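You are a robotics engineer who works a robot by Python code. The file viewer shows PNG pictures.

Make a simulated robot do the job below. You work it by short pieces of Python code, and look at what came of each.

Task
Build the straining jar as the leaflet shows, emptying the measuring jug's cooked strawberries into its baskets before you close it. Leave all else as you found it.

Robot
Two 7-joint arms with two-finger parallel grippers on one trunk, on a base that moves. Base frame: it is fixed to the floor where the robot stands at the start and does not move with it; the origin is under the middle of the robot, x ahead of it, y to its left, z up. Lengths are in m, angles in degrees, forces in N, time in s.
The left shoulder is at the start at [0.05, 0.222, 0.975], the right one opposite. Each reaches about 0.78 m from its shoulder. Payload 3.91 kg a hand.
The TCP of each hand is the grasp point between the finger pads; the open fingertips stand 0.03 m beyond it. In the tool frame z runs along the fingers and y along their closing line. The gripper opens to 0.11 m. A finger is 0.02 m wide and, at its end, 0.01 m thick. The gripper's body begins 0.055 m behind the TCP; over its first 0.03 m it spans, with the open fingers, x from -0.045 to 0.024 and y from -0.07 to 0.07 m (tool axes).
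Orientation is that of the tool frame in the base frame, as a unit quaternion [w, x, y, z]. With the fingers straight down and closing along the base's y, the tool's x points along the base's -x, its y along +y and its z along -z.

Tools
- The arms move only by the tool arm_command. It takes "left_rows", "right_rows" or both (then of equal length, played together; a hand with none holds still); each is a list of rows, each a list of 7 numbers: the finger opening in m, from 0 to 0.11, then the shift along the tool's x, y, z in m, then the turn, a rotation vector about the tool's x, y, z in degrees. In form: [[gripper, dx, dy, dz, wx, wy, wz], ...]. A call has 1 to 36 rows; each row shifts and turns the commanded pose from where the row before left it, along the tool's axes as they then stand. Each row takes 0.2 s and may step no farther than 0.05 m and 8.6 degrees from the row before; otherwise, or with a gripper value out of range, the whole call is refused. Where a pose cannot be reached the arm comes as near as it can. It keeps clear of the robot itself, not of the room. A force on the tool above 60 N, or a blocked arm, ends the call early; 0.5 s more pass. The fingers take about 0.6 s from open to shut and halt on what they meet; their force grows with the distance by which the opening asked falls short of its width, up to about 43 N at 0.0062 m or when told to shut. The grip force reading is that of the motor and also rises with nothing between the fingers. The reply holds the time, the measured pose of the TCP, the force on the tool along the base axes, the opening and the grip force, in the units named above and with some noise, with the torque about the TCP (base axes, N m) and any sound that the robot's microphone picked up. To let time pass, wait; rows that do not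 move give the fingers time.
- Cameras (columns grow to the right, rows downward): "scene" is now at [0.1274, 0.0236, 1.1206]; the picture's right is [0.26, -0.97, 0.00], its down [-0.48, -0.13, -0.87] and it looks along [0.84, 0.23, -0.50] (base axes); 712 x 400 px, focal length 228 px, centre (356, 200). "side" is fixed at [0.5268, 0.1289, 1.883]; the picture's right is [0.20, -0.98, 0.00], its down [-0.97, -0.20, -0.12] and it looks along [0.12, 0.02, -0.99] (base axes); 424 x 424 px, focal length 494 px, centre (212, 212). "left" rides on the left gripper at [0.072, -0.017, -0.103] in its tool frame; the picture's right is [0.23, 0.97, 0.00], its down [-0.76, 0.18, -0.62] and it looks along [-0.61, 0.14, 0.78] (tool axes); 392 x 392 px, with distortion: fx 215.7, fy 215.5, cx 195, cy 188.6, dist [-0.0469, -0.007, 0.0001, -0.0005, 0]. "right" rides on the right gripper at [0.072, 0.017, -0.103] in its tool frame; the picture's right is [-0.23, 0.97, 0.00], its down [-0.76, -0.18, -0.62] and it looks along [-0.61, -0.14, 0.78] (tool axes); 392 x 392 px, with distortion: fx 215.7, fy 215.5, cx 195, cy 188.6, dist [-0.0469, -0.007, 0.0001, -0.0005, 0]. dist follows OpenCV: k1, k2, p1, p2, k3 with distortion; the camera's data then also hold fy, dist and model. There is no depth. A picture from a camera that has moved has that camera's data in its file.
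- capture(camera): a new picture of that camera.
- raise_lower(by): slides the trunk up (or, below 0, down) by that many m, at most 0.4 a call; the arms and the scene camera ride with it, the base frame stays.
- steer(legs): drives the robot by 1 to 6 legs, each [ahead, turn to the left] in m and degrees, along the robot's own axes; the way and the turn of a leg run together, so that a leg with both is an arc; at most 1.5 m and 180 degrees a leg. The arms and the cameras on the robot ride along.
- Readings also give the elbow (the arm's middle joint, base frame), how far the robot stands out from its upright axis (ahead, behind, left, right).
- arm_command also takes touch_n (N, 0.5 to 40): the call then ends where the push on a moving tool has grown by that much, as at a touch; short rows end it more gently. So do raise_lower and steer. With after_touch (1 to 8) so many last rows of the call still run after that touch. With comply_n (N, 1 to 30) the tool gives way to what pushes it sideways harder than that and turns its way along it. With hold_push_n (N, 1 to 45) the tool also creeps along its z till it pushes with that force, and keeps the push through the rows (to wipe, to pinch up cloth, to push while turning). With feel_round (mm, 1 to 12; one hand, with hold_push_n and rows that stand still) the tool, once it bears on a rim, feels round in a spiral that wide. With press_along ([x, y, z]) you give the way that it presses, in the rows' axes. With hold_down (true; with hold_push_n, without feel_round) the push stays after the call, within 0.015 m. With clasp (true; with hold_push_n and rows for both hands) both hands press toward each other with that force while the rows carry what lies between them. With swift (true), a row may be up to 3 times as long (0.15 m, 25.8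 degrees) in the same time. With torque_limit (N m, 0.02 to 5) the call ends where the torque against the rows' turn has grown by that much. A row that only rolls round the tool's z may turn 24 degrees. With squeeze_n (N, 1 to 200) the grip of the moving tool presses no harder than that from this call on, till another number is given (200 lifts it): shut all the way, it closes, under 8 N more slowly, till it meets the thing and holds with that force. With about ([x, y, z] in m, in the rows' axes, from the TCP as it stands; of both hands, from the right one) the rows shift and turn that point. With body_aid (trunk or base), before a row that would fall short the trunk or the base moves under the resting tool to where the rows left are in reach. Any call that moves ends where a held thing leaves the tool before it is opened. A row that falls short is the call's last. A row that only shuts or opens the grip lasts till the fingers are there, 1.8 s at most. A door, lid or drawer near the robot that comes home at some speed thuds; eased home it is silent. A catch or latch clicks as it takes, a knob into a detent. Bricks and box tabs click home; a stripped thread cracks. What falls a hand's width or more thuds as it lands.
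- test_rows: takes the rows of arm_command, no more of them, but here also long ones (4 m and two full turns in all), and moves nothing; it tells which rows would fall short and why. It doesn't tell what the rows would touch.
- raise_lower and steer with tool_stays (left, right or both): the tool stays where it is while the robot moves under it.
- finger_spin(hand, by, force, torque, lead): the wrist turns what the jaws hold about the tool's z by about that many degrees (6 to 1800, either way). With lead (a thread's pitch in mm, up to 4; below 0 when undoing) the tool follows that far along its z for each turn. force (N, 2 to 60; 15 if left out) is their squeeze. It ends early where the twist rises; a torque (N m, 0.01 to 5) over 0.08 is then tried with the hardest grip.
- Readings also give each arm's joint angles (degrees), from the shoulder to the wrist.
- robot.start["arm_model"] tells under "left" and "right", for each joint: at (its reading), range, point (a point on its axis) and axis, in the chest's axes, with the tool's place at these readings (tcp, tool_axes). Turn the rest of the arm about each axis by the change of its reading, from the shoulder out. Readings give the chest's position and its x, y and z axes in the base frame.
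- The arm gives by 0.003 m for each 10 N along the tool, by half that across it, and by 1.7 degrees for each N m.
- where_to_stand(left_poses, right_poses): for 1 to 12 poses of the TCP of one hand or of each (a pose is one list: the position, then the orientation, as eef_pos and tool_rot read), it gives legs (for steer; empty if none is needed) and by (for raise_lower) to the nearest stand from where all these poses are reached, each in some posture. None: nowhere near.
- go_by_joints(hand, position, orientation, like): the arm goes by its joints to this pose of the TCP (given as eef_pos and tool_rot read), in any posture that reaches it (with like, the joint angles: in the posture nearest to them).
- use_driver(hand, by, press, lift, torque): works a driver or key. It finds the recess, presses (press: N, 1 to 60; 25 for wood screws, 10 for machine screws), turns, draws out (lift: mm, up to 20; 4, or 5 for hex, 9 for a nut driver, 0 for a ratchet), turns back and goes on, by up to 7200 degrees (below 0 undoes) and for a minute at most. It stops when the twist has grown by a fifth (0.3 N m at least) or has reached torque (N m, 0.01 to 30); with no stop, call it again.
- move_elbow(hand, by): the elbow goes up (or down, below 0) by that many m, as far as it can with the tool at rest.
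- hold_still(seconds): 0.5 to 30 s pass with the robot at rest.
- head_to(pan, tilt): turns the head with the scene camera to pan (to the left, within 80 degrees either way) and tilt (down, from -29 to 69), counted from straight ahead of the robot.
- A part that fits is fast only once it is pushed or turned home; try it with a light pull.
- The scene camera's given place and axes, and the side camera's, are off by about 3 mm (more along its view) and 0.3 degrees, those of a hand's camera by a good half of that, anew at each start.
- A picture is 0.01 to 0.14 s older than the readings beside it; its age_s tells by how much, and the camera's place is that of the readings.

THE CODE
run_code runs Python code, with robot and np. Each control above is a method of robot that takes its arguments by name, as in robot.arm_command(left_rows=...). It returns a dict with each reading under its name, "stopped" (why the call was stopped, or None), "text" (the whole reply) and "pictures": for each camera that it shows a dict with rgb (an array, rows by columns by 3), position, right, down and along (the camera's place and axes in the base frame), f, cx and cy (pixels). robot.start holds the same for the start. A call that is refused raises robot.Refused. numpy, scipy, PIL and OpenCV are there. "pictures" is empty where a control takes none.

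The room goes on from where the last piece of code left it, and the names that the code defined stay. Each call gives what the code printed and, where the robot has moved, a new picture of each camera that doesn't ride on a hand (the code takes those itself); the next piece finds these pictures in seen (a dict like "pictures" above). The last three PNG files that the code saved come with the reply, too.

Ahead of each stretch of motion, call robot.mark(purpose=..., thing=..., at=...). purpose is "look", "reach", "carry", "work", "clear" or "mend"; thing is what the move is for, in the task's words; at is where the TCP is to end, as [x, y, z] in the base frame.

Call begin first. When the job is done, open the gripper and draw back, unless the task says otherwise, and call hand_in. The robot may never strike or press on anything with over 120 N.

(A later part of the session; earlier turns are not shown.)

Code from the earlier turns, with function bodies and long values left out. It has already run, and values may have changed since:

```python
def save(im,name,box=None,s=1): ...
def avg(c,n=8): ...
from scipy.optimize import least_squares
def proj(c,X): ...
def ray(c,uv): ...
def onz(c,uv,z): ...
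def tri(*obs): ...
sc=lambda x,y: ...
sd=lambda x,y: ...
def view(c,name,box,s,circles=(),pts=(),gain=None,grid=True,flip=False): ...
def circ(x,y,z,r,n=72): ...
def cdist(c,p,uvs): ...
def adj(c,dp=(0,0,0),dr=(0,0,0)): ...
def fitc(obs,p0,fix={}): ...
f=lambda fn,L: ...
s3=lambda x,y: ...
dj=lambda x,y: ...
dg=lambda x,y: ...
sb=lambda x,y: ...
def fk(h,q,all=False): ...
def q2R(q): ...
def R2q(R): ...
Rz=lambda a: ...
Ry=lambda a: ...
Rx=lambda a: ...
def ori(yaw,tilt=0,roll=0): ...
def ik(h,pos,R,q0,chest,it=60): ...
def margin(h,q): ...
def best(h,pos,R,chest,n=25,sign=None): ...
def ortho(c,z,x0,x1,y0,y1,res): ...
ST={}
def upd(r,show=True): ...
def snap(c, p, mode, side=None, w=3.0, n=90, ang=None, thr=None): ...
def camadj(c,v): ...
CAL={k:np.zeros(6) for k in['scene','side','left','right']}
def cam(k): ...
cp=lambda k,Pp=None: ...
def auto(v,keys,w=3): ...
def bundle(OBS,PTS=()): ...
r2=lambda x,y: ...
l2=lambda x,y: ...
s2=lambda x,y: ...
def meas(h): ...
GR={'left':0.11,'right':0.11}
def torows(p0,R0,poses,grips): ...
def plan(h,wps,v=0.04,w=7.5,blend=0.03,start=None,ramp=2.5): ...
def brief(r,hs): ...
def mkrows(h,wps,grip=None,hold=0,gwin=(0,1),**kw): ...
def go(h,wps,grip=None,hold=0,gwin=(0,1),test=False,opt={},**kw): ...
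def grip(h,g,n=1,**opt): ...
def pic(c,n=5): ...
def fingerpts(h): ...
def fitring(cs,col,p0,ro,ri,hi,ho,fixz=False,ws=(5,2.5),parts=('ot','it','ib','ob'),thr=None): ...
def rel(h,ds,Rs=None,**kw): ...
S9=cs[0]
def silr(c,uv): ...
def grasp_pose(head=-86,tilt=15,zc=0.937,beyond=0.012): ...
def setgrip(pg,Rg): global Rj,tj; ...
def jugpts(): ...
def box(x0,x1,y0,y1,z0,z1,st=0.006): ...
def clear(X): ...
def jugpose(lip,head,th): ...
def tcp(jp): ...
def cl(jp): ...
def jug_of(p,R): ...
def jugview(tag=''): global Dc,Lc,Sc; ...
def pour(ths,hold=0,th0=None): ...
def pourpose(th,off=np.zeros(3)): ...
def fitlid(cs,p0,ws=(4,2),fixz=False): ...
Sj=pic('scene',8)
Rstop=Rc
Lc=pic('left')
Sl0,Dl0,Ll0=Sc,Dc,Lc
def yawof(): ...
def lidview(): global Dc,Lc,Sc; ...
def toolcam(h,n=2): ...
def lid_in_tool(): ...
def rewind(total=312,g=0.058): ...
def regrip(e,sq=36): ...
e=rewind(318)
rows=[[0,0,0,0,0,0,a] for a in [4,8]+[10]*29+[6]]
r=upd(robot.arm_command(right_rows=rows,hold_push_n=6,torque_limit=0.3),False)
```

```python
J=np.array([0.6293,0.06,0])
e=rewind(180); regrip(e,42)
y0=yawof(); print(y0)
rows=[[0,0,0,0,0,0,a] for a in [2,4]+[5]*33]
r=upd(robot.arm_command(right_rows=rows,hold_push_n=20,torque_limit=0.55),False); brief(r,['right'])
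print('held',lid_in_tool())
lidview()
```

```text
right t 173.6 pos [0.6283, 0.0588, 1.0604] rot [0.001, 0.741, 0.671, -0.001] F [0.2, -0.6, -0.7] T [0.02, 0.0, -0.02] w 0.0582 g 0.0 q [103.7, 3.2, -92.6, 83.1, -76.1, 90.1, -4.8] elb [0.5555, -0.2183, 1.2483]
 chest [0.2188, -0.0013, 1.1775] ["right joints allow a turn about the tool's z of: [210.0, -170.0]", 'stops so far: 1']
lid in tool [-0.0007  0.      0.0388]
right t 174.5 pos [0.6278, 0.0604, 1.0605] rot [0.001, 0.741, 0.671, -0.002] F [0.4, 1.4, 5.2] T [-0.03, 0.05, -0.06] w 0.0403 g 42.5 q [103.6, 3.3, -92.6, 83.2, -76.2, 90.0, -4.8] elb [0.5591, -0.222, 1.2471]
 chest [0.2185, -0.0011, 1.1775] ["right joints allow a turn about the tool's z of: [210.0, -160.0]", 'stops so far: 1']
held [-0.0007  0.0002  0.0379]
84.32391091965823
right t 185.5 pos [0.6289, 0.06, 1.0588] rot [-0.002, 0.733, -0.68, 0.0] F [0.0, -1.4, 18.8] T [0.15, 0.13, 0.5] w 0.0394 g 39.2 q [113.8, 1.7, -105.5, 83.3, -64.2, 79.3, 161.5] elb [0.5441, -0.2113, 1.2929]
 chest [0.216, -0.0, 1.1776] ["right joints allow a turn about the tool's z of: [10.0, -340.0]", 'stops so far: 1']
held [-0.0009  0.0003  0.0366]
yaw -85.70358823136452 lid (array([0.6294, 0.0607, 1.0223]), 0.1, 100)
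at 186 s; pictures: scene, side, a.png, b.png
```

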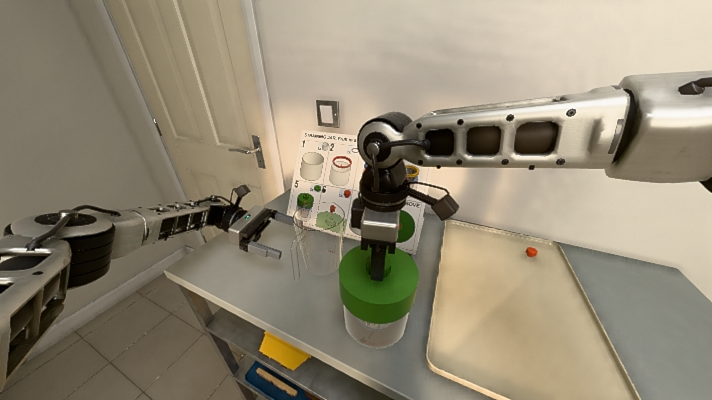

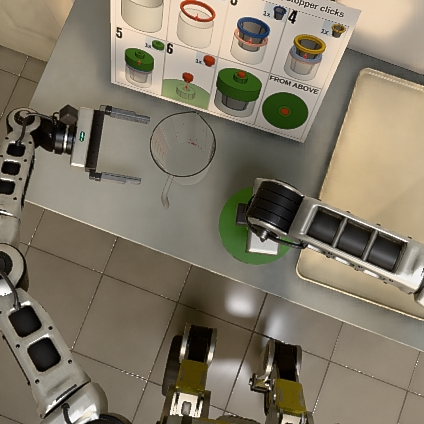

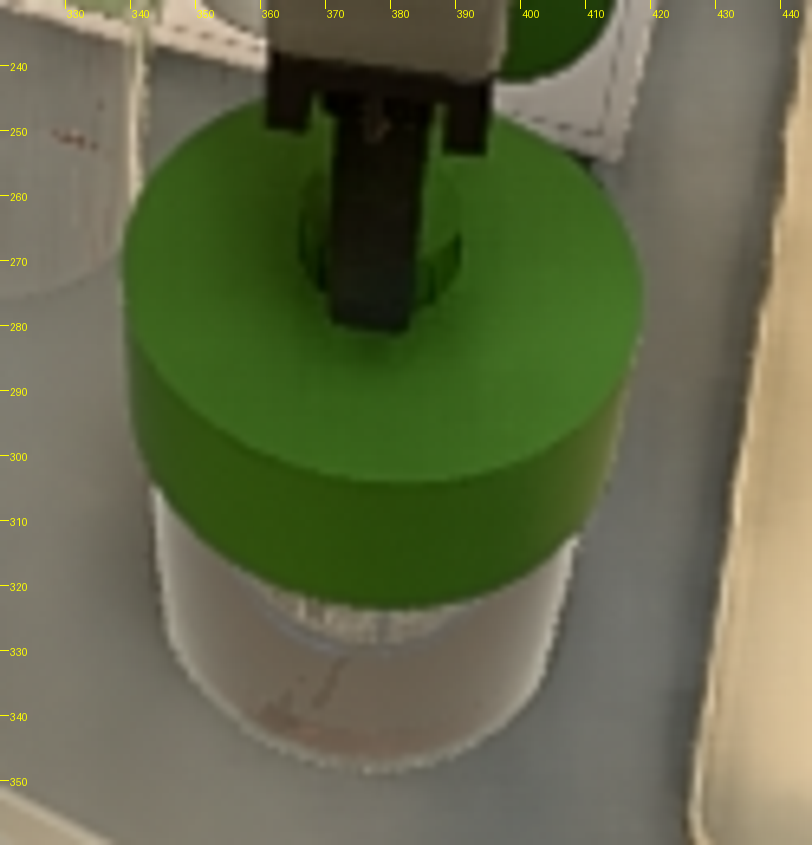

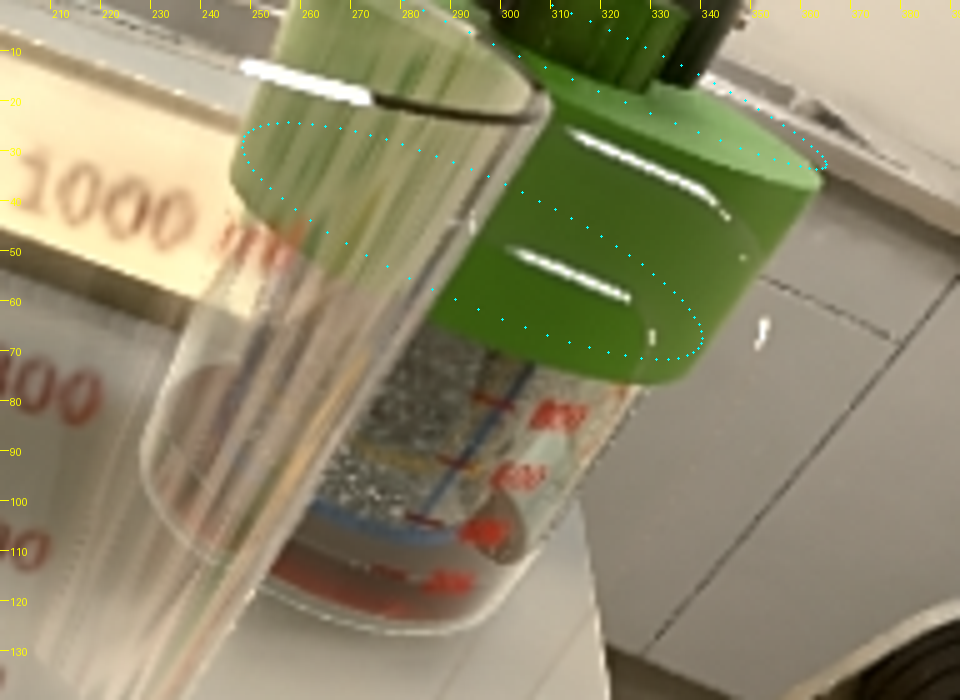

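```python
def cyl(c,uv,ctr,r,far):
    d=ray(c,uv);o=c['position']-np.array([ctr[0],ctr[1],0]);a=d[:2]@d[:2];b=o[:2]@d[:2];k=o[:2]@o[:2]-r*r
    t=(-b+(1 if far else -1)*np.sqrt(b*b-a*k))/a;X=o+t*d;return round(np.degrees(np.arctan2(X[1],X[0])),1),round(X[2],4)
print('scale at start',cyl(cam('S2'),s2(850,675),[.6277,.0569],.063,True))
print('scale now',cyl(Lc,(303.5,95.3),[.6294,.0607],.063,False))
print('ribs (left cam)',cyl(Ll0,(274,102),[.6275,.0566],.041,False),cyl(Lc,(268,103),[.6283,.0599],.041,False),cyl(Lc,(272,103),[.6293,.06],.041,False),cyl(Lc,(283.5,106),[.6294,.0607],.041,False))
```

```text
scale at start (np.float64(-5.1), np.float64(0.9461))
scale now (np.float64(112.8), np.float64(0.9462))
ribs (left cam) (np.float64(86.9), np.float64(0.9152)) (np.float64(77.4), np.float64(0.9123)) (np.float64(86.1), np.float64(0.9146)) (np.float64(113.6), np.float64(0.9143))
at 186 s; pictures: none, as the robot has not moved
```

```python
# take the push off as the fingers open, then wind back
rows=[[0,0,0,-0.004,0,0,0],[0.058,0,0,0,0,0,0],[0.058,0,0,-0.006,0,0,0]]+[[0.058,0,0,0,0,0,-x] for x in [8,16]+[20.4]*5+[16,8]]
r=upd(robot.arm_command(right_rows=rows),False); brief(r,['right'])
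e=lid_in_tool(); print(e); e[2]+=0.001
regrip(e,200)
y0=yawof(); print(y0)
rows=[[0,0,0,0,0,0,a] for a in [0,0,2,4]+[5]*25+[3]]
r=upd(robot.arm_command(right_rows=rows,hold_push_n=36,torque_limit=1.0),False); brief(r,['right'])
print('held',lid_in_tool())
lidview()
```

```text
right t 188.8 pos [0.6298, 0.0589, 1.0585] rot [0.0, 0.851, 0.525, -0.001] F [-0.1, 0.3, -0.3] T [-0.02, 0.0, 0.0] w 0.0583 g 0.0 q [103.1, 3.5, -92.2, 83.6, -76.9, 90.2, 16.6] elb [0.559, -0.2195, 1.2428]
 chest [0.2179, -0.0002, 1.1772] ["right joints allow a turn about the tool's z of: [160.0, -190.0]", 'stops so far: 1']
[ 0.0009 -0.0004  0.0362]
right t 189.8 pos [0.6294, 0.0607, 1.057] rot [0.0, 0.851, 0.525, -0.001] F [0.4, 0.5, 2.4] T [-0.02, 0.0, 0.0] w 0.0401 g 42.8 q [103.0, 3.3, -92.3, 83.4, -77.0, 90.1, 16.5] elb [0.5588, -0.2199, 1.2417]
 chest [0.2177, -0.0001, 1.1773] ["right joints allow a turn about the tool's z of: [160.0, -190.0]", 'stops so far: 1']
held [-0.0004  0.      0.0355]
63.34268826270109
right t 197.3 pos [0.6282, 0.0595, 1.0561] rot [0.0, 0.824, -0.567, -0.001] F [0.3, -2.8, 35.9] T [-0.32, 0.34, 0.8] w 0.0399 g 40.8 q [109.3, 2.5, -100.6, 83.3, -69.4, 83.1, 146.6] elb [0.5496, -0.2165, 1.2726]
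 chest [0.2167, 0.0006, 1.1765] ["right joints allow a turn about the tool's z of: [50.0, -320.0]", 'stops so far: 1']
held [-0.0004  0.0003  0.0334]
yaw -69.06430261596961 lid (array([0.6285, 0.06  , 1.0225]), 0.11, 100)
at 197 s; pictures: scene, side, a.png, b.png
```

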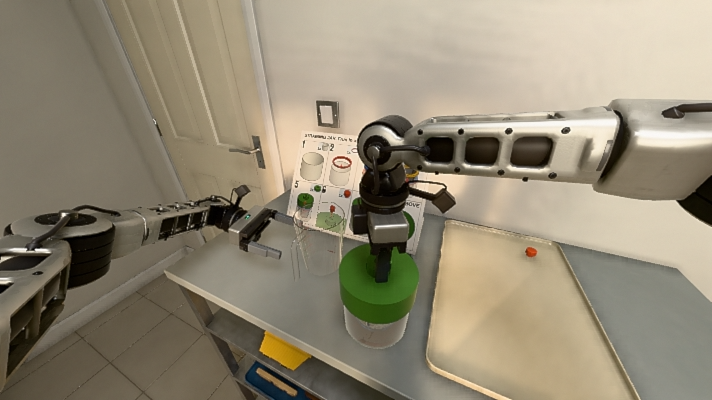

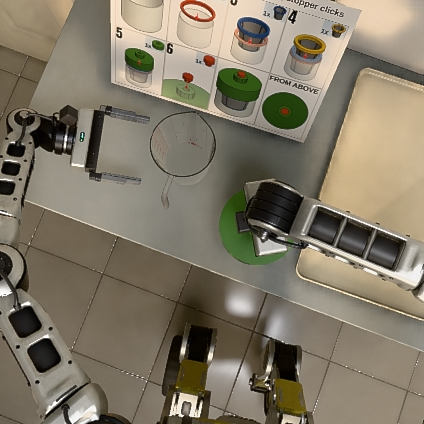

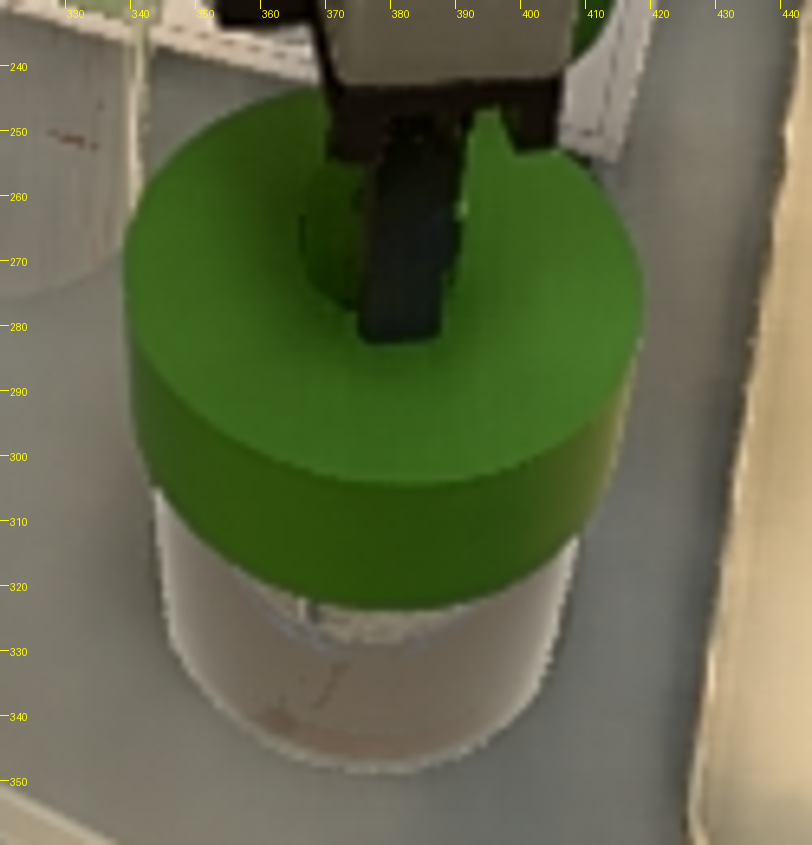

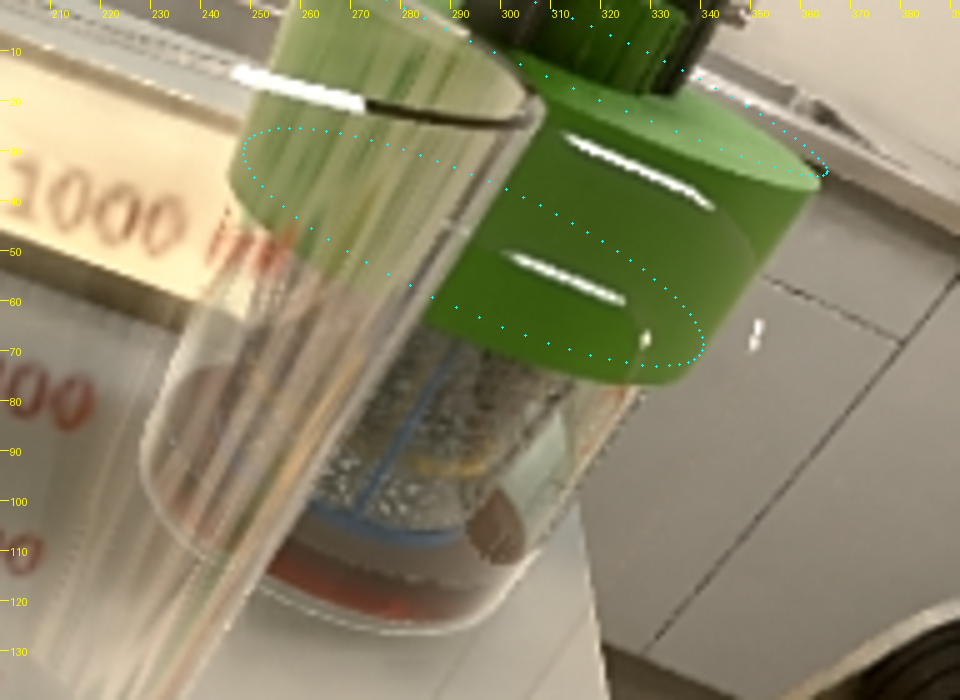

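```python
print(cyl(Lc,(270.5,103.5),[.6285,.06],.041,False))
X,e=tri((Rstop,(1132/3.2,423/3.2)),(cam('R9'),(1127/3.4,379/3.4)),(S9,(440+835/9,205+398/9))); print(X,e)
vs=[Rstop,cam('R9'),S9,Sj,cam('R2')]
x=np.array([X[0],X[1],X[2],0.0115,0.011])
for w in (4,2):
    ob=[]
    for c in vs:
        for k,side in((0,'back'),(1,'front')):
            u=snap(c,[x[0],x[1],x[2]-k*x[4],x[3]],('red',1),side,w,n=36)
            if len(u)>2: ob.append((c,k,u))
    s=least_squares(lambda y:np.concatenate([cdist(c,np.array([y[0],y[1],y[2]-k*y[4],y[3]])*1e-3,u) for c,k,u in ob]),x*1e3,loss='cauchy',f_scale=.5); x=s.x*1e-3
print(x); SP=x
sc_=[[x[0],x[1],x[2],x[3]],[x[0],x[1],x[2]-x[4],x[3]],[x[0],x[1],0.8925,0.0075,'yellow']]
view(Sj,'a.png',(520,240,545,262),32,sc_); view(cam('S'),'b.png',(515,140,545,165),28,sc_); view(Rstop,'c.png',(325,105,380,155),15,sc_)
```

```text
(np.float64(81.1), np.float64(0.9146))
[ 0.907  -0.3047  0.9115] [array([ 0.4, -0.4]), array([-0.7,  0.3]), array([ 0.2, -0. ])]
[ 0.9062 -0.3056  0.9096  0.0118  0.01  ]
at 197 s; pictures: a.png, b.png, c.png
```

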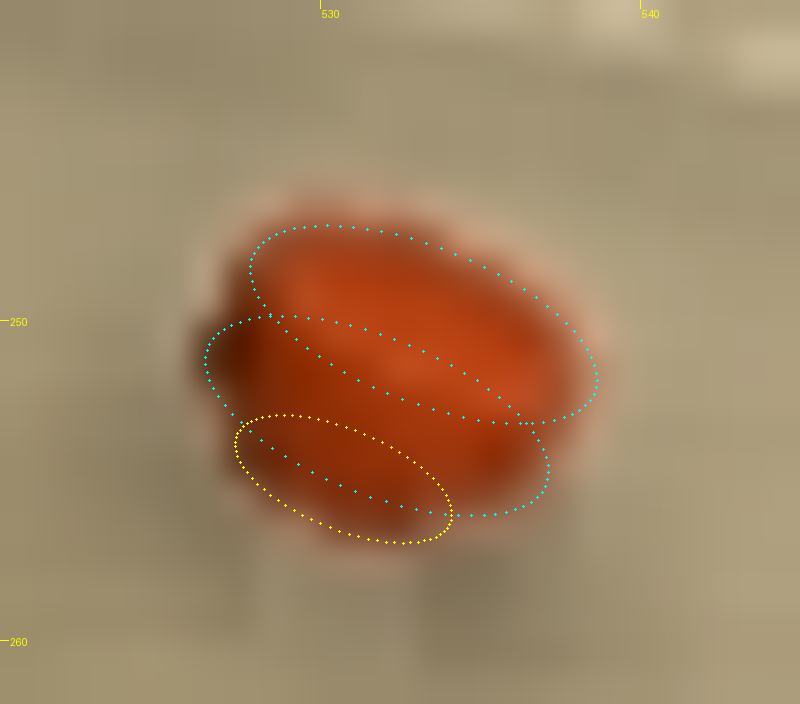

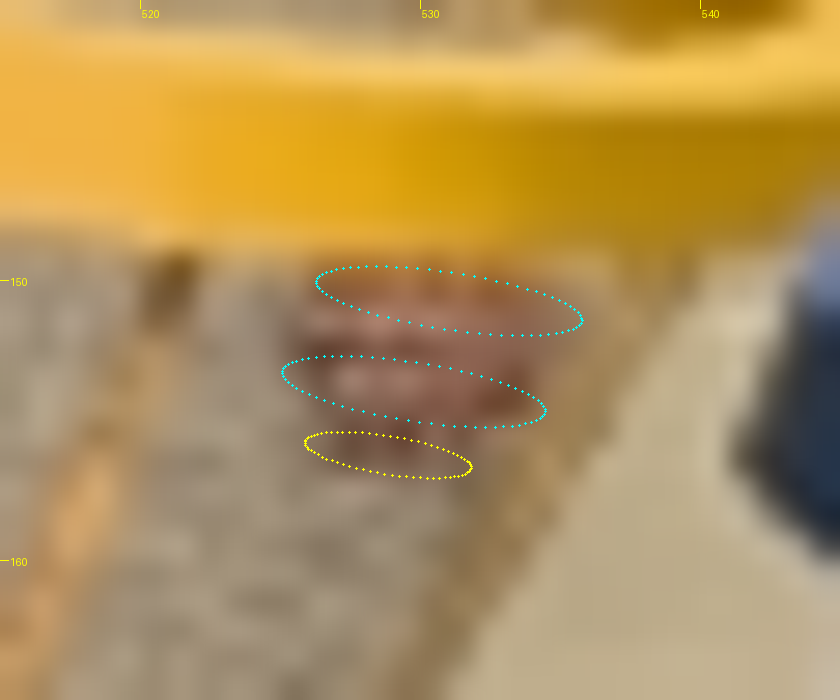

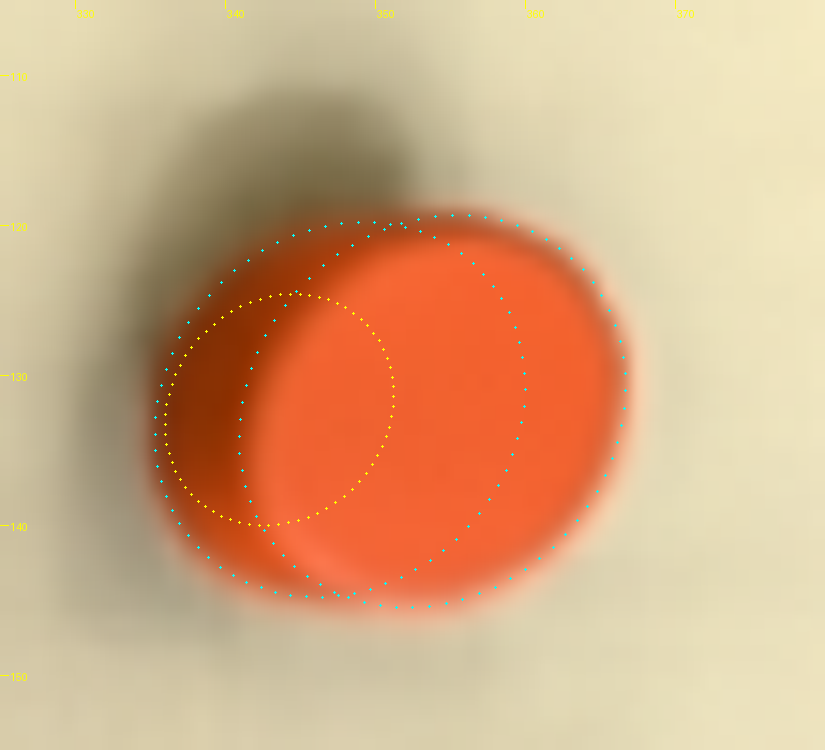

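```python
robot.mark(purpose='clear',thing='green lid',at=[0.628,0.06,1.11])
r=upd(robot.arm_command(right_rows=[[0,0,0,-0.005,0,0,-0.7],[0,0,0,-0.0055,0,0,-0.7],[0.058,0,0,0,0,0,0]]),False); brief(r,['right']); GR['right']=0.058
RS=ori(-8,23,180); fw=Rz(-8)[:,0]
ps=np.array([SP[0],SP[1],0.9337])-fw*0.0075
robot.mark(purpose='reach',thing='red stopper',at=[float(x) for x in ps])
p,R=meas('right')
W=[(p+[0,0,0.055],R),([0.80,-0.17,1.075],ori(-25,14,180)),(ps+[-0.003,0,0.05],RS),(ps+[0,0,0.022],RS)]
go('right',W+[(ps,RS)],test=True)
go('right',W,grip=0.045,gwin=(0.4,0.8),blend=0.025)
Rc=pic('right',3);Sk=pic('scene',8);Dk=pic('side',8)
view(Rc,'a.png',(110,70,290,230),5.5,sc_,fingerpts('right'))
LD=fitlid([Sk,Dk],[J[0],J[1],1.0223])[0]; print(LD,ps)
kc=[[*LD,0.0688],[LD[0],LD[1],LD[2]+0.018,0.021],[LD[0],LD[1],LD[2]+0.018,0.008]]
view(Dk,'b.png',(210,178,305,272),9,kc); view(Sk,'c.png',(330,230,430,360),7,kc)
```

```text
right t 198.3 pos [0.6282, 0.0591, 1.0553] rot [-0.001, 0.822, -0.57, 0.0] F [2.0, -0.3, 13.5] T [-0.05, 0.15, -0.23] w 0.0583 g 0.0 q [109.5, 2.6, -100.7, 83.4, -69.4, 83.1, 147.1] elb [0.5512, -0.2158, 1.2712]
 chest [0.2181, 0.0001, 1.1766] ["right joints allow a turn about the tool's z of: [50.0, -320.0]", 'stops so far: 1']
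17 every row is in reach
right t 201.9 pos [0.9007, -0.3055, 0.948] rot [0.017, 0.978, -0.067, 0.198] F [0.2, -0.4, -0.1] T [0.01, 0.0, 0.02] w 0.0453 g 0.1 q [88.4, 25.7, -102.2, 38.1, -89.6, 59.7, 22.6] elb [0.544, -0.3361, 1.1651]
 chest [0.2181, 0.0001, 1.1775] ["right joints allow a turn about the tool's z of: [150.0, -190.0]", 'stops so far: 1']
[0.6282 0.0603 1.0227] [ 0.8988 -0.3046  0.9337]
at 202 s; pictures: scene, side, a.png, b.png, c.png
```

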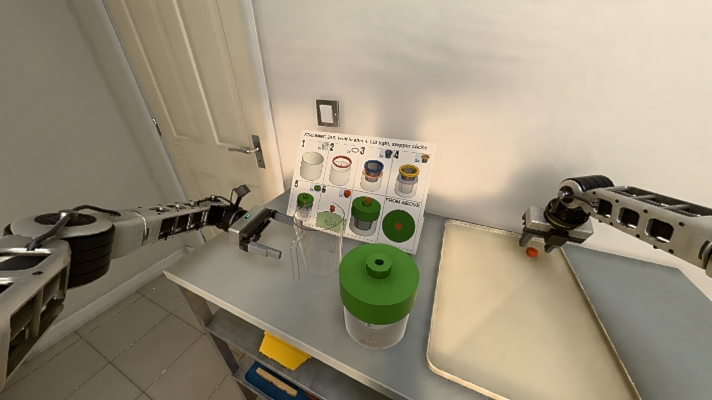

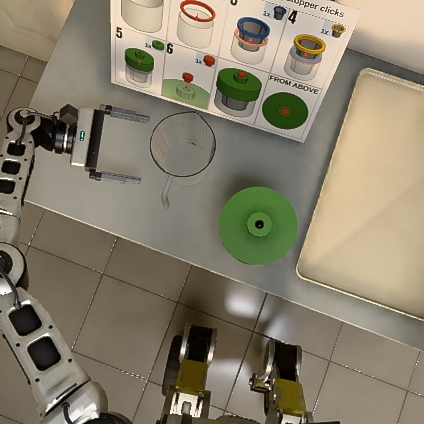

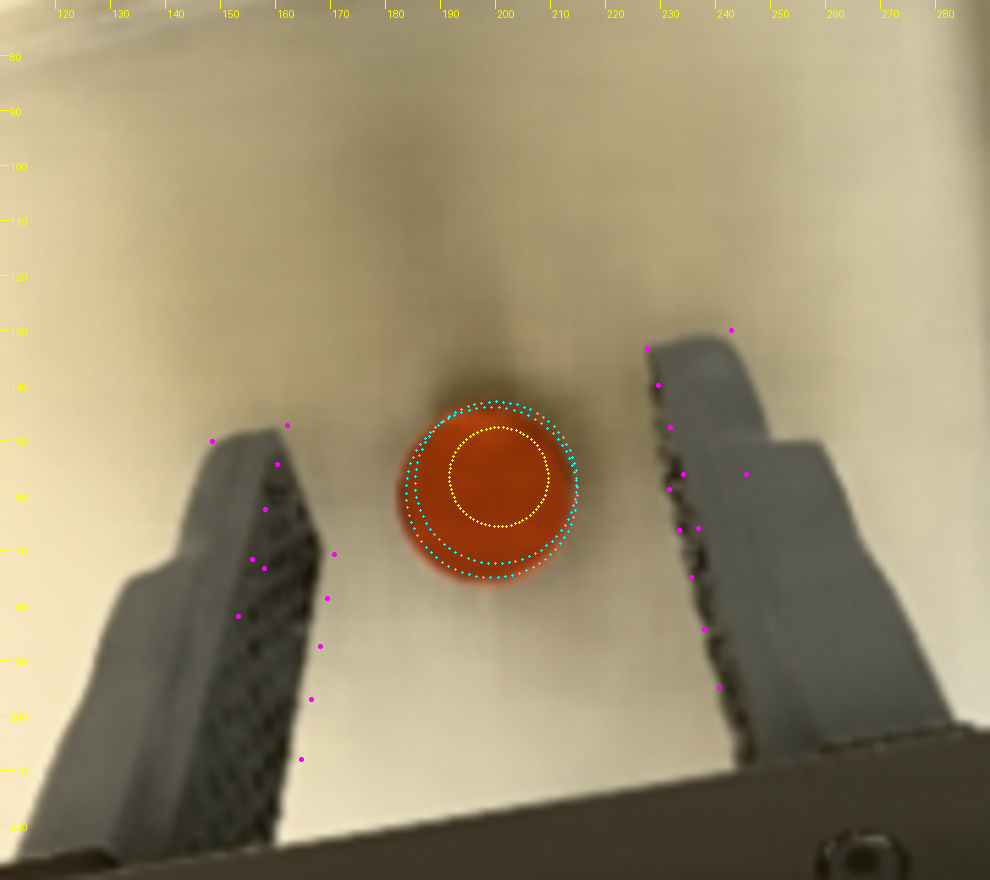

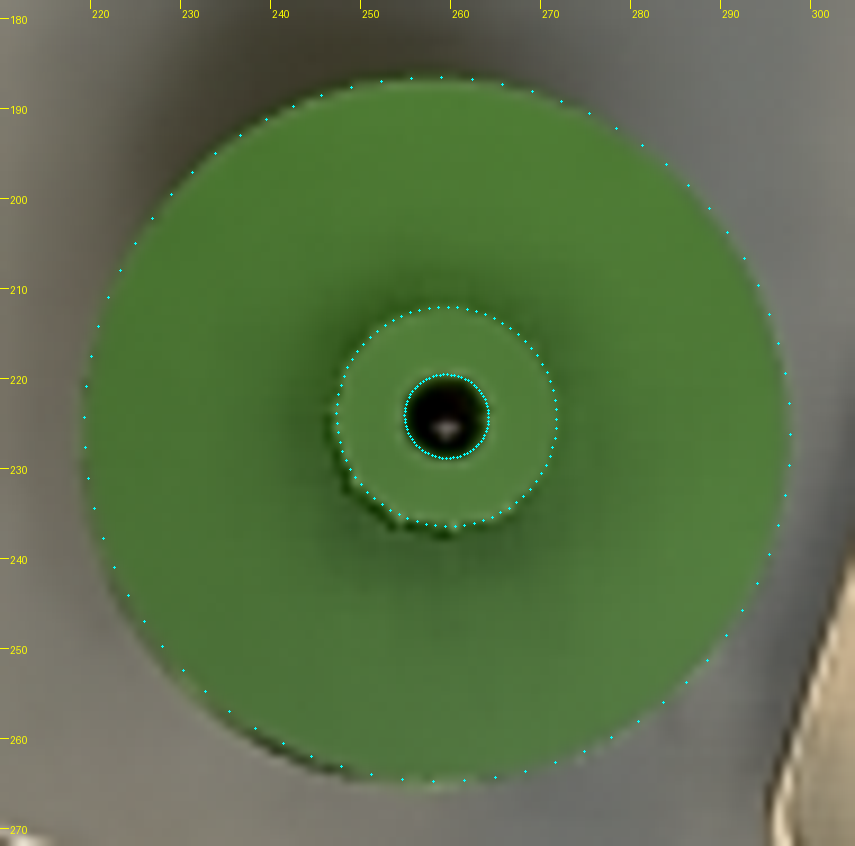

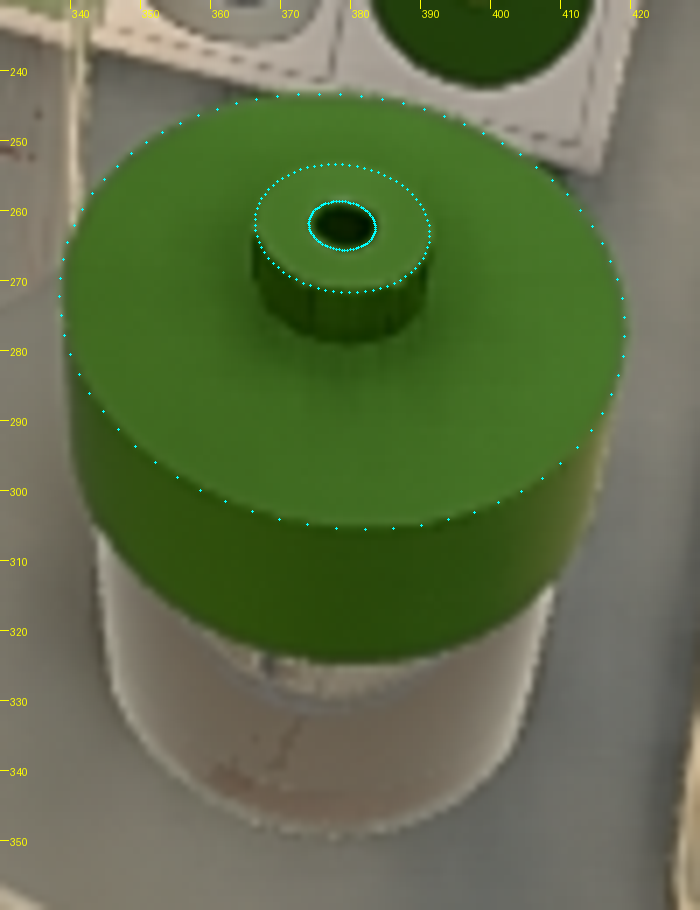

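```python
go('right',[(ps+[0,-0.0003,0.0003],RS)],v=0.008)
grip('right',0.0,squeeze_n=28)
def levelcam(n=3):
    # hand camera in axes of the base, with the TCP as origin
    c=toolcam('right',n); R=meas('right')[1]
    for k in('position','right','down','along'): c[k]=R@c[k]
    return c
def stop_rel(c,p0): return fitring([c],'red',p0,0.0118,0.005,0.01,0.01,parts=('ot','ob'),ws=(5,2),fixz=True)
C=levelcam(); so=stop_rel(C,[*(fw[:2]*0.0075),0.9096-ST['right_eef_pos'][2]]); print(so)
Sc=pic('scene')
view(C,'a.png',(140,100,260,220),7,[[*so[0],0.0118]])
view(Sc,'b.png',(505,215,570,270),14,sc_)
```

```text
right t 202.9 pos [0.8987, -0.3033, 0.9347] rot [0.016, 0.978, -0.066, 0.199] F [0.1, 0.3, 0.2] T [0.02, -0.03, -0.02] w 0.0453 g 0.1 q [87.4, 25.9, -102.5, 39.1, -90.2, 58.4, 23.9] elb [0.5467, -0.3343, 1.1578]
 chest [0.218, 0.0002, 1.1775] ["right joints allow a turn about the tool's z of: [150.0, -190.0]", 'stops so far: 1']
right t 204.3 pos [0.8984, -0.304, 0.9376] rot [0.014, 0.978, -0.067, 0.197] F [-0.3, -0.9, 2.5] T [-0.05, -0.03, -0.02] w 0.0217 g 25.6 q [87.3, 25.7, -102.3, 38.5, -90.0, 58.4, 23.4] elb [0.5446, -0.3351, 1.1602]
 chest [0.2179, 0.0002, 1.1775] ['left_mean force: [-0.01, -0.08, -0.08]', 'right_mean force: [0.17, -0.58, 0.66]', "right joints allow a turn about the tool's z of: [150.0, -190.0]", 'stops so far: 1']
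(array([ 0.0064, -0.0009, -0.028 ]), 0.11, 58)
at 204 s; pictures: scene, side, a.png, b.png
```

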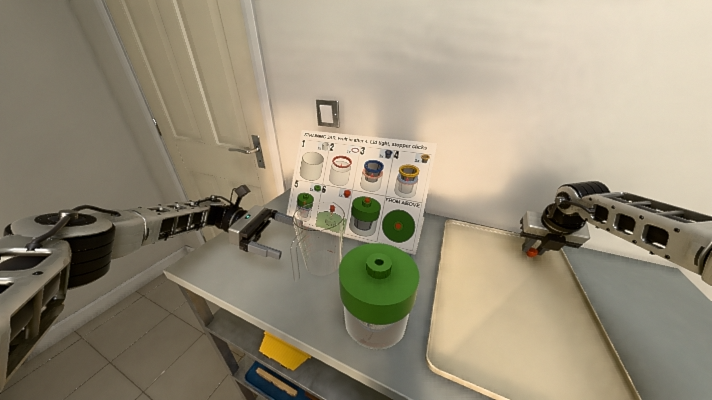

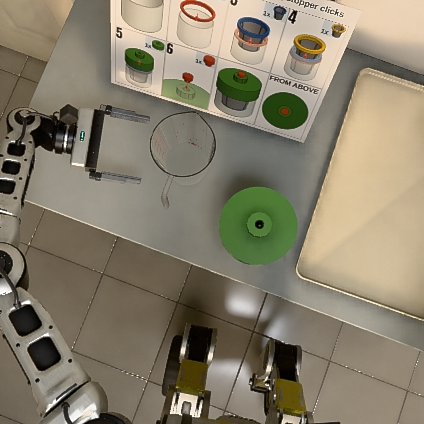

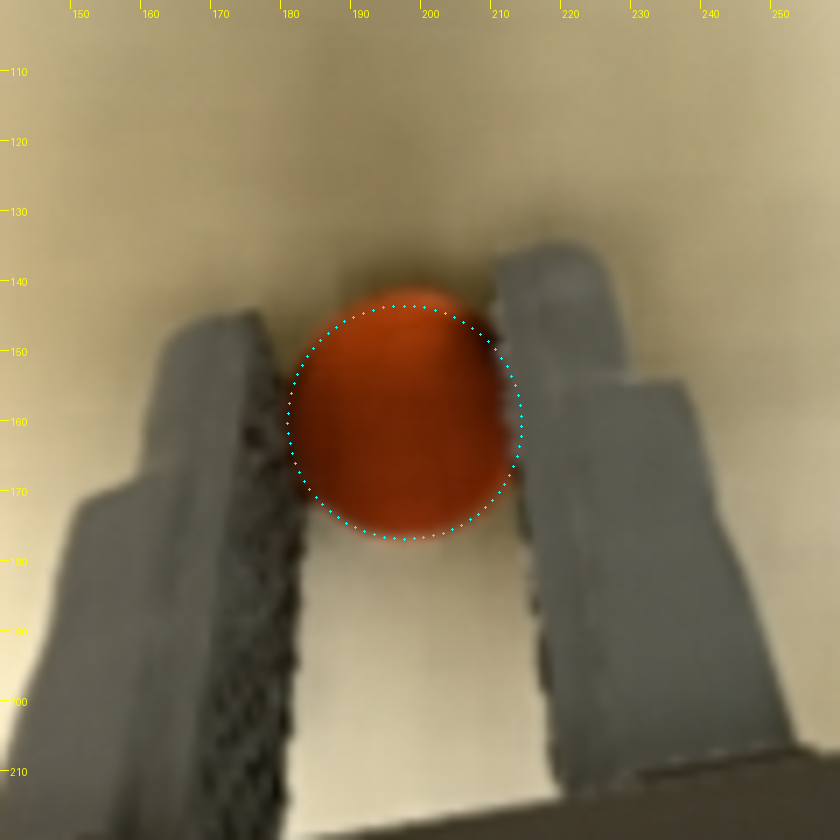

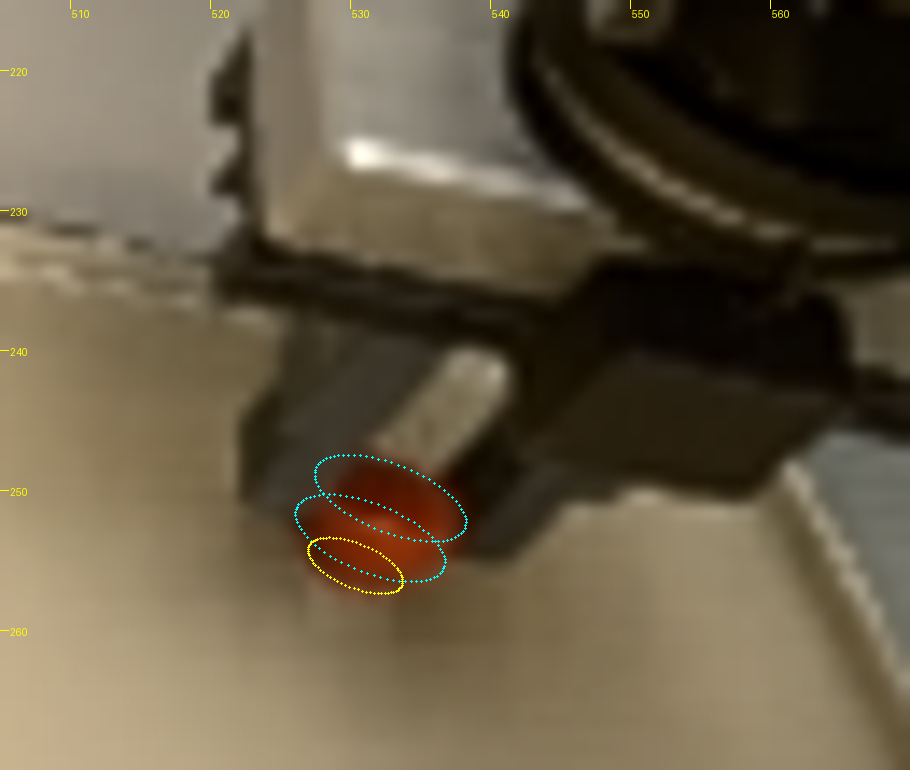

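```python
for q_,ch_,ee in [([88.4,25.7,-102.2,38.1,-89.6,59.7,22.6],[.2181,.0001,1.1775],[0.9007,-0.3055,0.948]),([87.4,25.9,-102.5,39.1,-90.2,58.4,23.9],[.218,.0002,1.1775],[0.8987,-0.3033,0.9347]),([87.3,25.7,-102.3,38.5,-90.0,58.4,23.4],[.2179,.0002,1.1775],[0.8984,-0.304,0.9376]),([97.2,14.2,-117.7,45.0,-77.3,55.3,27.1],[.217,.0003,1.1775],[0.8995,-0.1638,0.9738])]:
    print(fk('right',q_)[0]+ch_,ee)
view(Sc,'a.png',(505,215,570,270),16,[],fingerpts('right'),gain=(0.5,80))
view(C,'b.png',(165,125,235,195),13,[[*so[0],0.0118]],gain=(0.5,90))
```

```text
[ 0.9003 -0.3052  0.9482] [0.9007, -0.3055, 0.948]
[ 0.8983 -0.3023  0.9368] [0.8987, -0.3033, 0.9347]
[ 0.899  -0.3028  0.937 ] [0.8984, -0.304, 0.9376]
[ 0.8975 -0.1635  0.9757] [0.8995, -0.1638, 0.9738]
at 204 s; pictures: a.png, b.png
```

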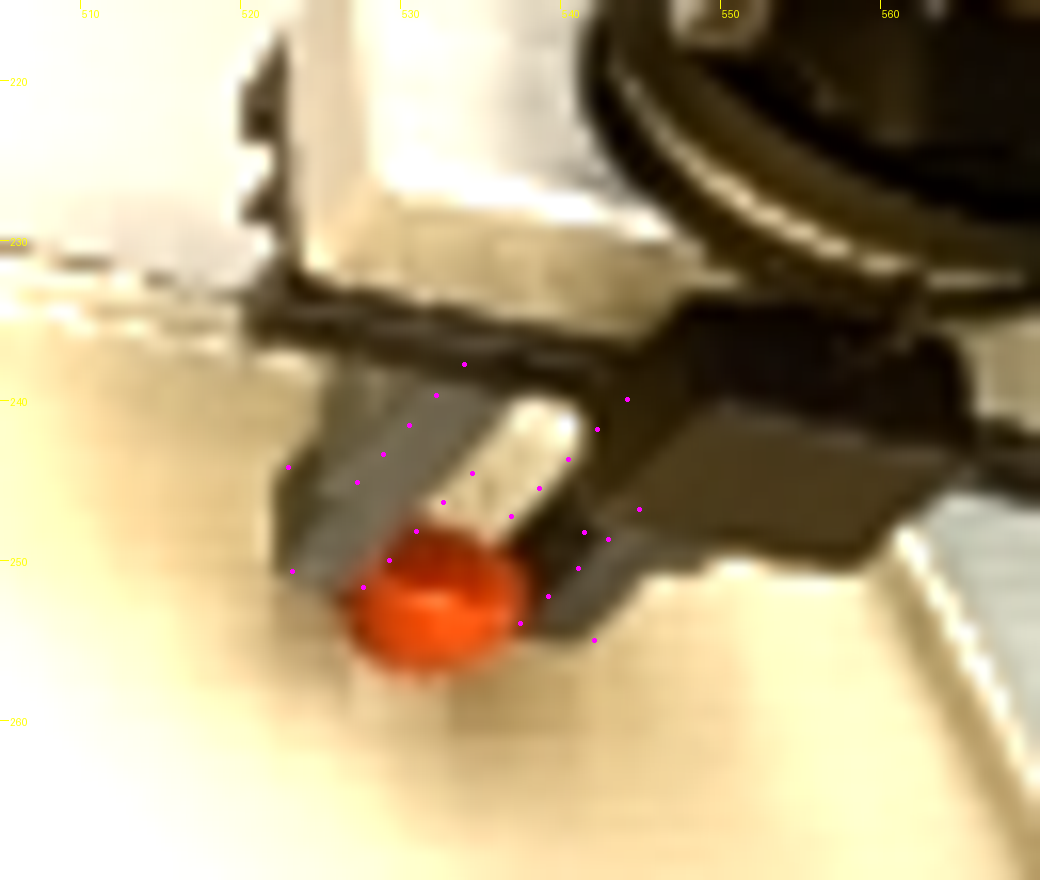

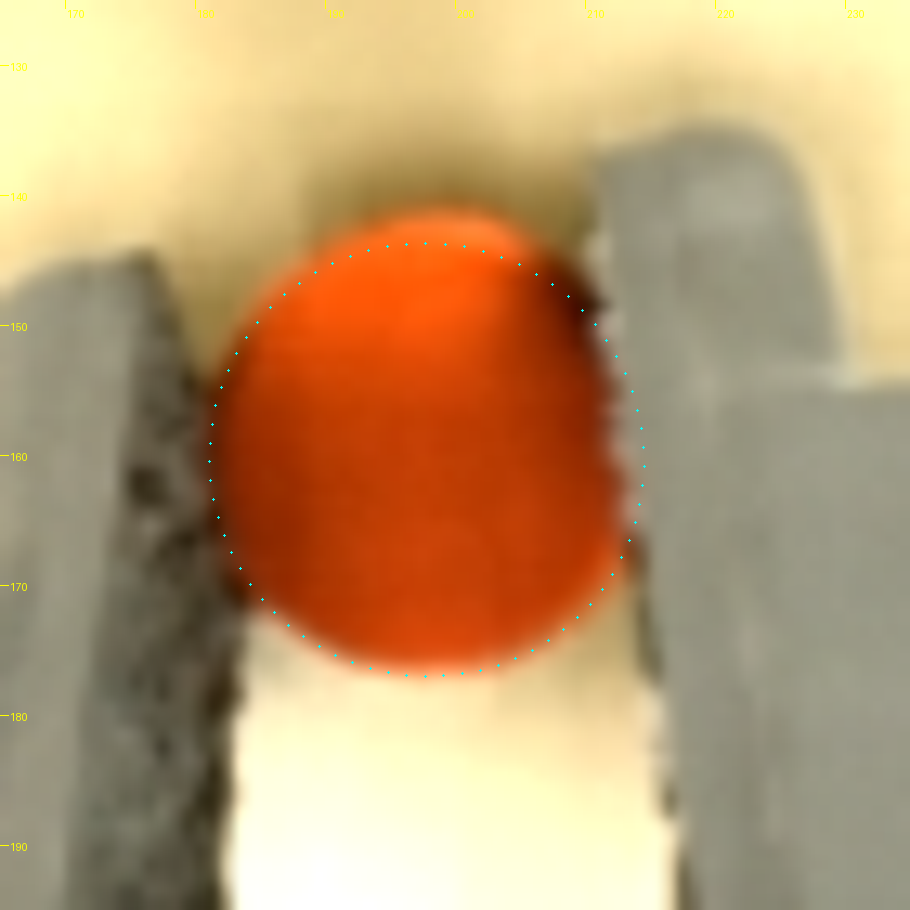

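```python
C0_=C
p,R=meas('right'); H=np.array([LD[0],LD[1],1.0405]); dyaw=43
o=np.array([0.0068,-0.0009,0]); RH=Rz(dyaw)@R
ph=H-Rz(dyaw)@o+[0,0,0.937-0.892+0.009]
robot.mark(purpose='carry',thing='red stopper',at=[float(ph[0]),float(ph[1]),1.078])
go('right',[(p+[-0.01,0.005,0.04],R),([0.76,-0.12,1.115],Rz(20)@R),(ph+[0,0,0.025],RH),(ph,RH)],v=0.035,blend=0.02)
C=levelcam(); Sc=pic('scene'); Dc=pic('side'); Lc=pic('left')
def align():
    global so,lo
    z=ST['right_eef_pos'][2]
    so=fitring([C],'red',[*(Rz(dyaw)@o)[:2],-0.027],0.0122,0.005,0.01,0.01,parts=('ot','ob'),ws=(5,2),fixz=True)
    lo=fitlid([C],[so[0][0],so[0][1],1.0225-z],ws=(8,4,2))
    print('stopper',so,'lid',lo,'need',lo[0]-so[0])
    view(C,'a.png',(130,90,270,225),7,[[*so[0],0.0122],[lo[0][0],lo[0][1],lo[0][2]+0.018,0.021,'yellow']])
    view(Dc,'b.png',(235,195,290,250),14,kc); view(Sc,'c.png',(345,210,425,290),10,kc)
align()
```

```text
right t 208.6 pos [0.6242, 0.0566, 1.0915] rot [-0.059, 0.935, 0.296, 0.187] F [0.5, 0.2, -0.3] T [0.01, -0.03, 0.0] w 0.0217 g 25.8 q [112.6, 13.4, -95.9, 104.7, -87.9, 71.4, 58.0] elb [0.5399, -0.2726, 1.2888]
 chest [0.2182, 0.0002, 1.1777] ["right joints allow a turn about the tool's z of: [110.0, -230.0]", 'stops so far: 1']
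stopper (array([ 0.0061,  0.0037, -0.027 ]), 0.2, 40) lid (array([ 0.0052,  0.0024, -0.0691]), 0.1, 66) need [-0.0009 -0.0013 -0.0421]
at 209 s; pictures: scene, side, a.png, b.png, c.png
```

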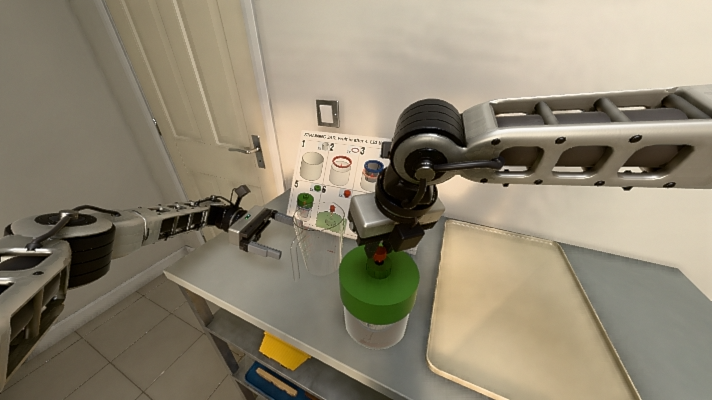

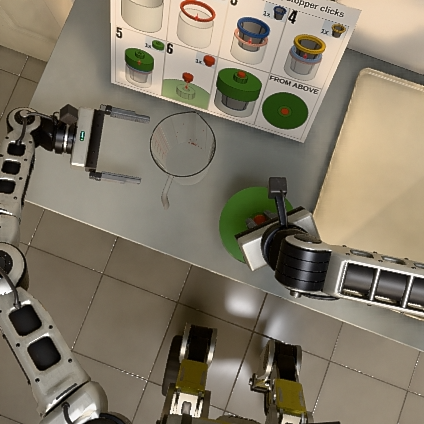

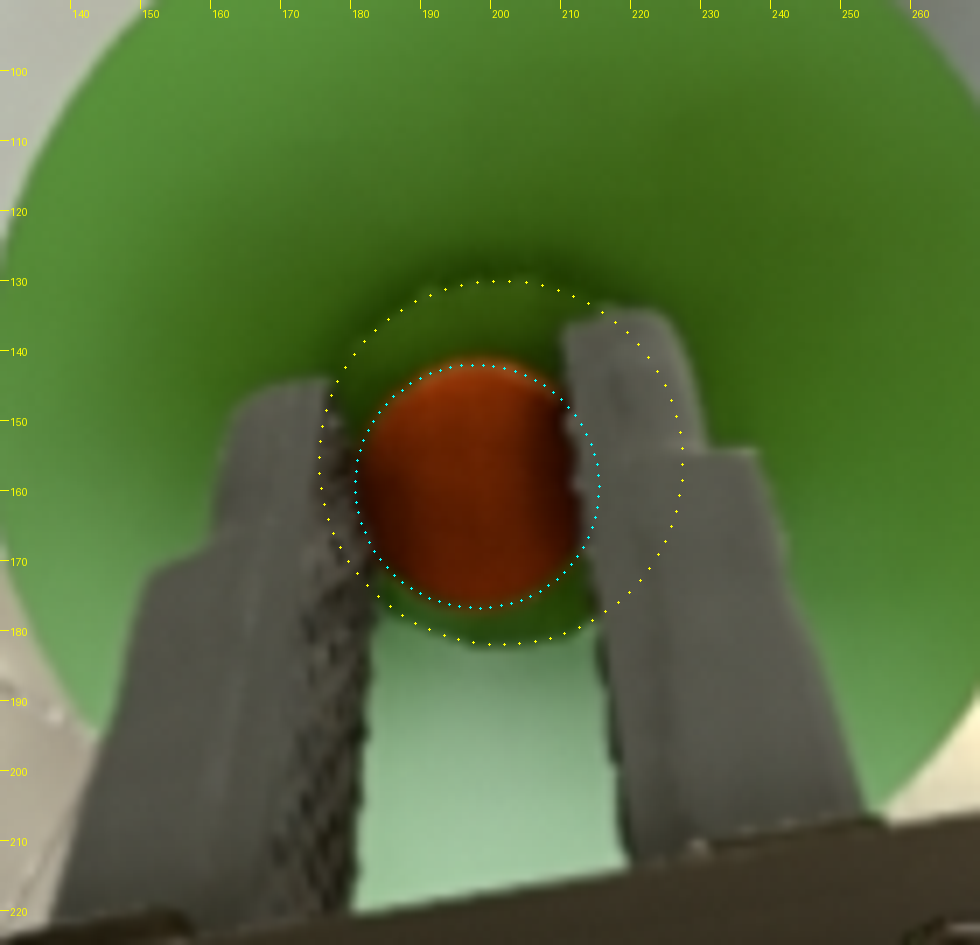

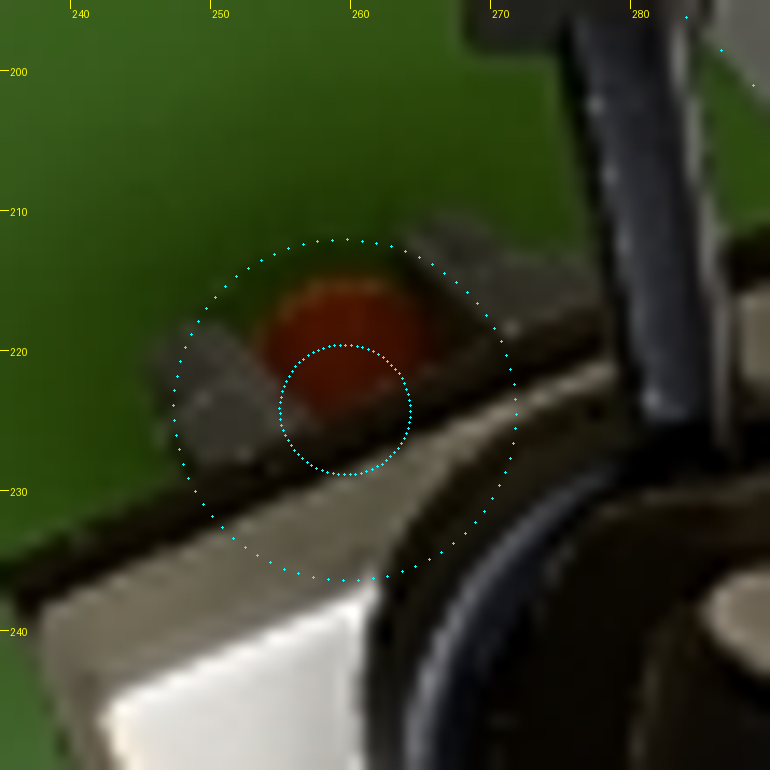

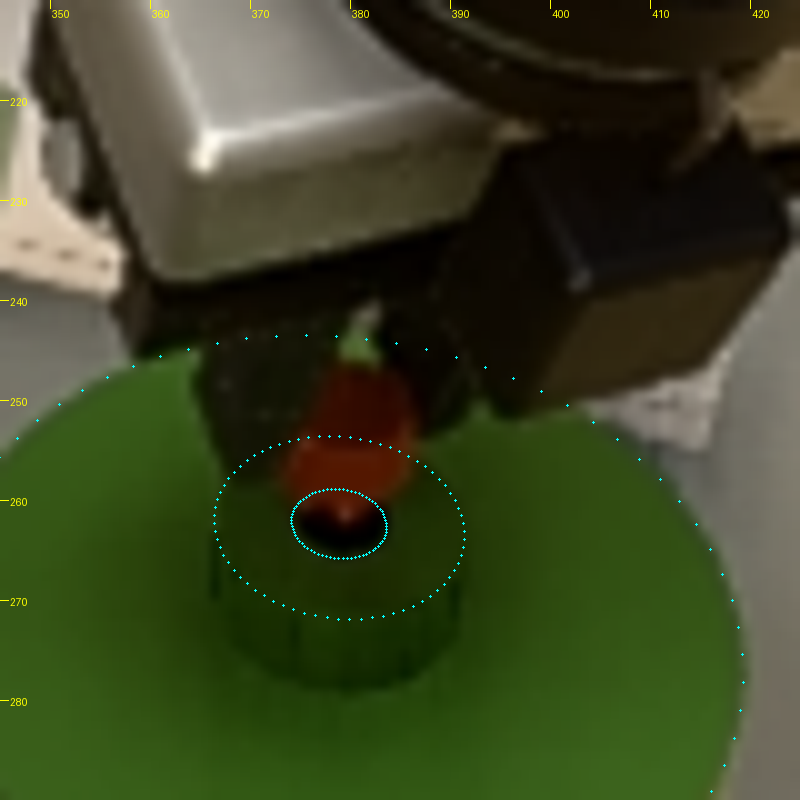

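```python
rel('right',[(-0.0011,-0.001,-0.002),(-0.0011,-0.001,-0.016)],v=0.002,blend=0,ramp=1,hold=2,opt=dict(touch_n=3))
C=levelcam(); Sc=pic('scene'); Dc=pic('side'); align()
```

```text
right t 211.0 pos [0.6224, 0.0563, 1.0775] rot [-0.058, 0.935, 0.296, 0.189] F [0.8, -0.5, 1.1] T [0.01, -0.06, 0.02] w 0.0217 g 25.7 q [111.6, 13.4, -97.1, 105.9, -89.9, 70.3, 59.4] elb [0.54, -0.2733, 1.2827]
 chest [0.218, 0.0002, 1.1776] ["right joints allow a turn about the tool's z of: [110.0, -230.0]", 'stops so far: 1', "stopped in row 10 (right hand): the force on the tool changed by as much as was asked; the commanded pose now lies on the row's line, as far along as the tool got"]
stopper (array([ 0.006 ,  0.0037, -0.027 ]), 0.16, 37) lid (array([ 0.0064,  0.0034, -0.0563]), 0.1, 65) need [ 0.0004 -0.0004 -0.0293]
at 211 s; pictures: scene, side, a.png, b.png, c.png
```

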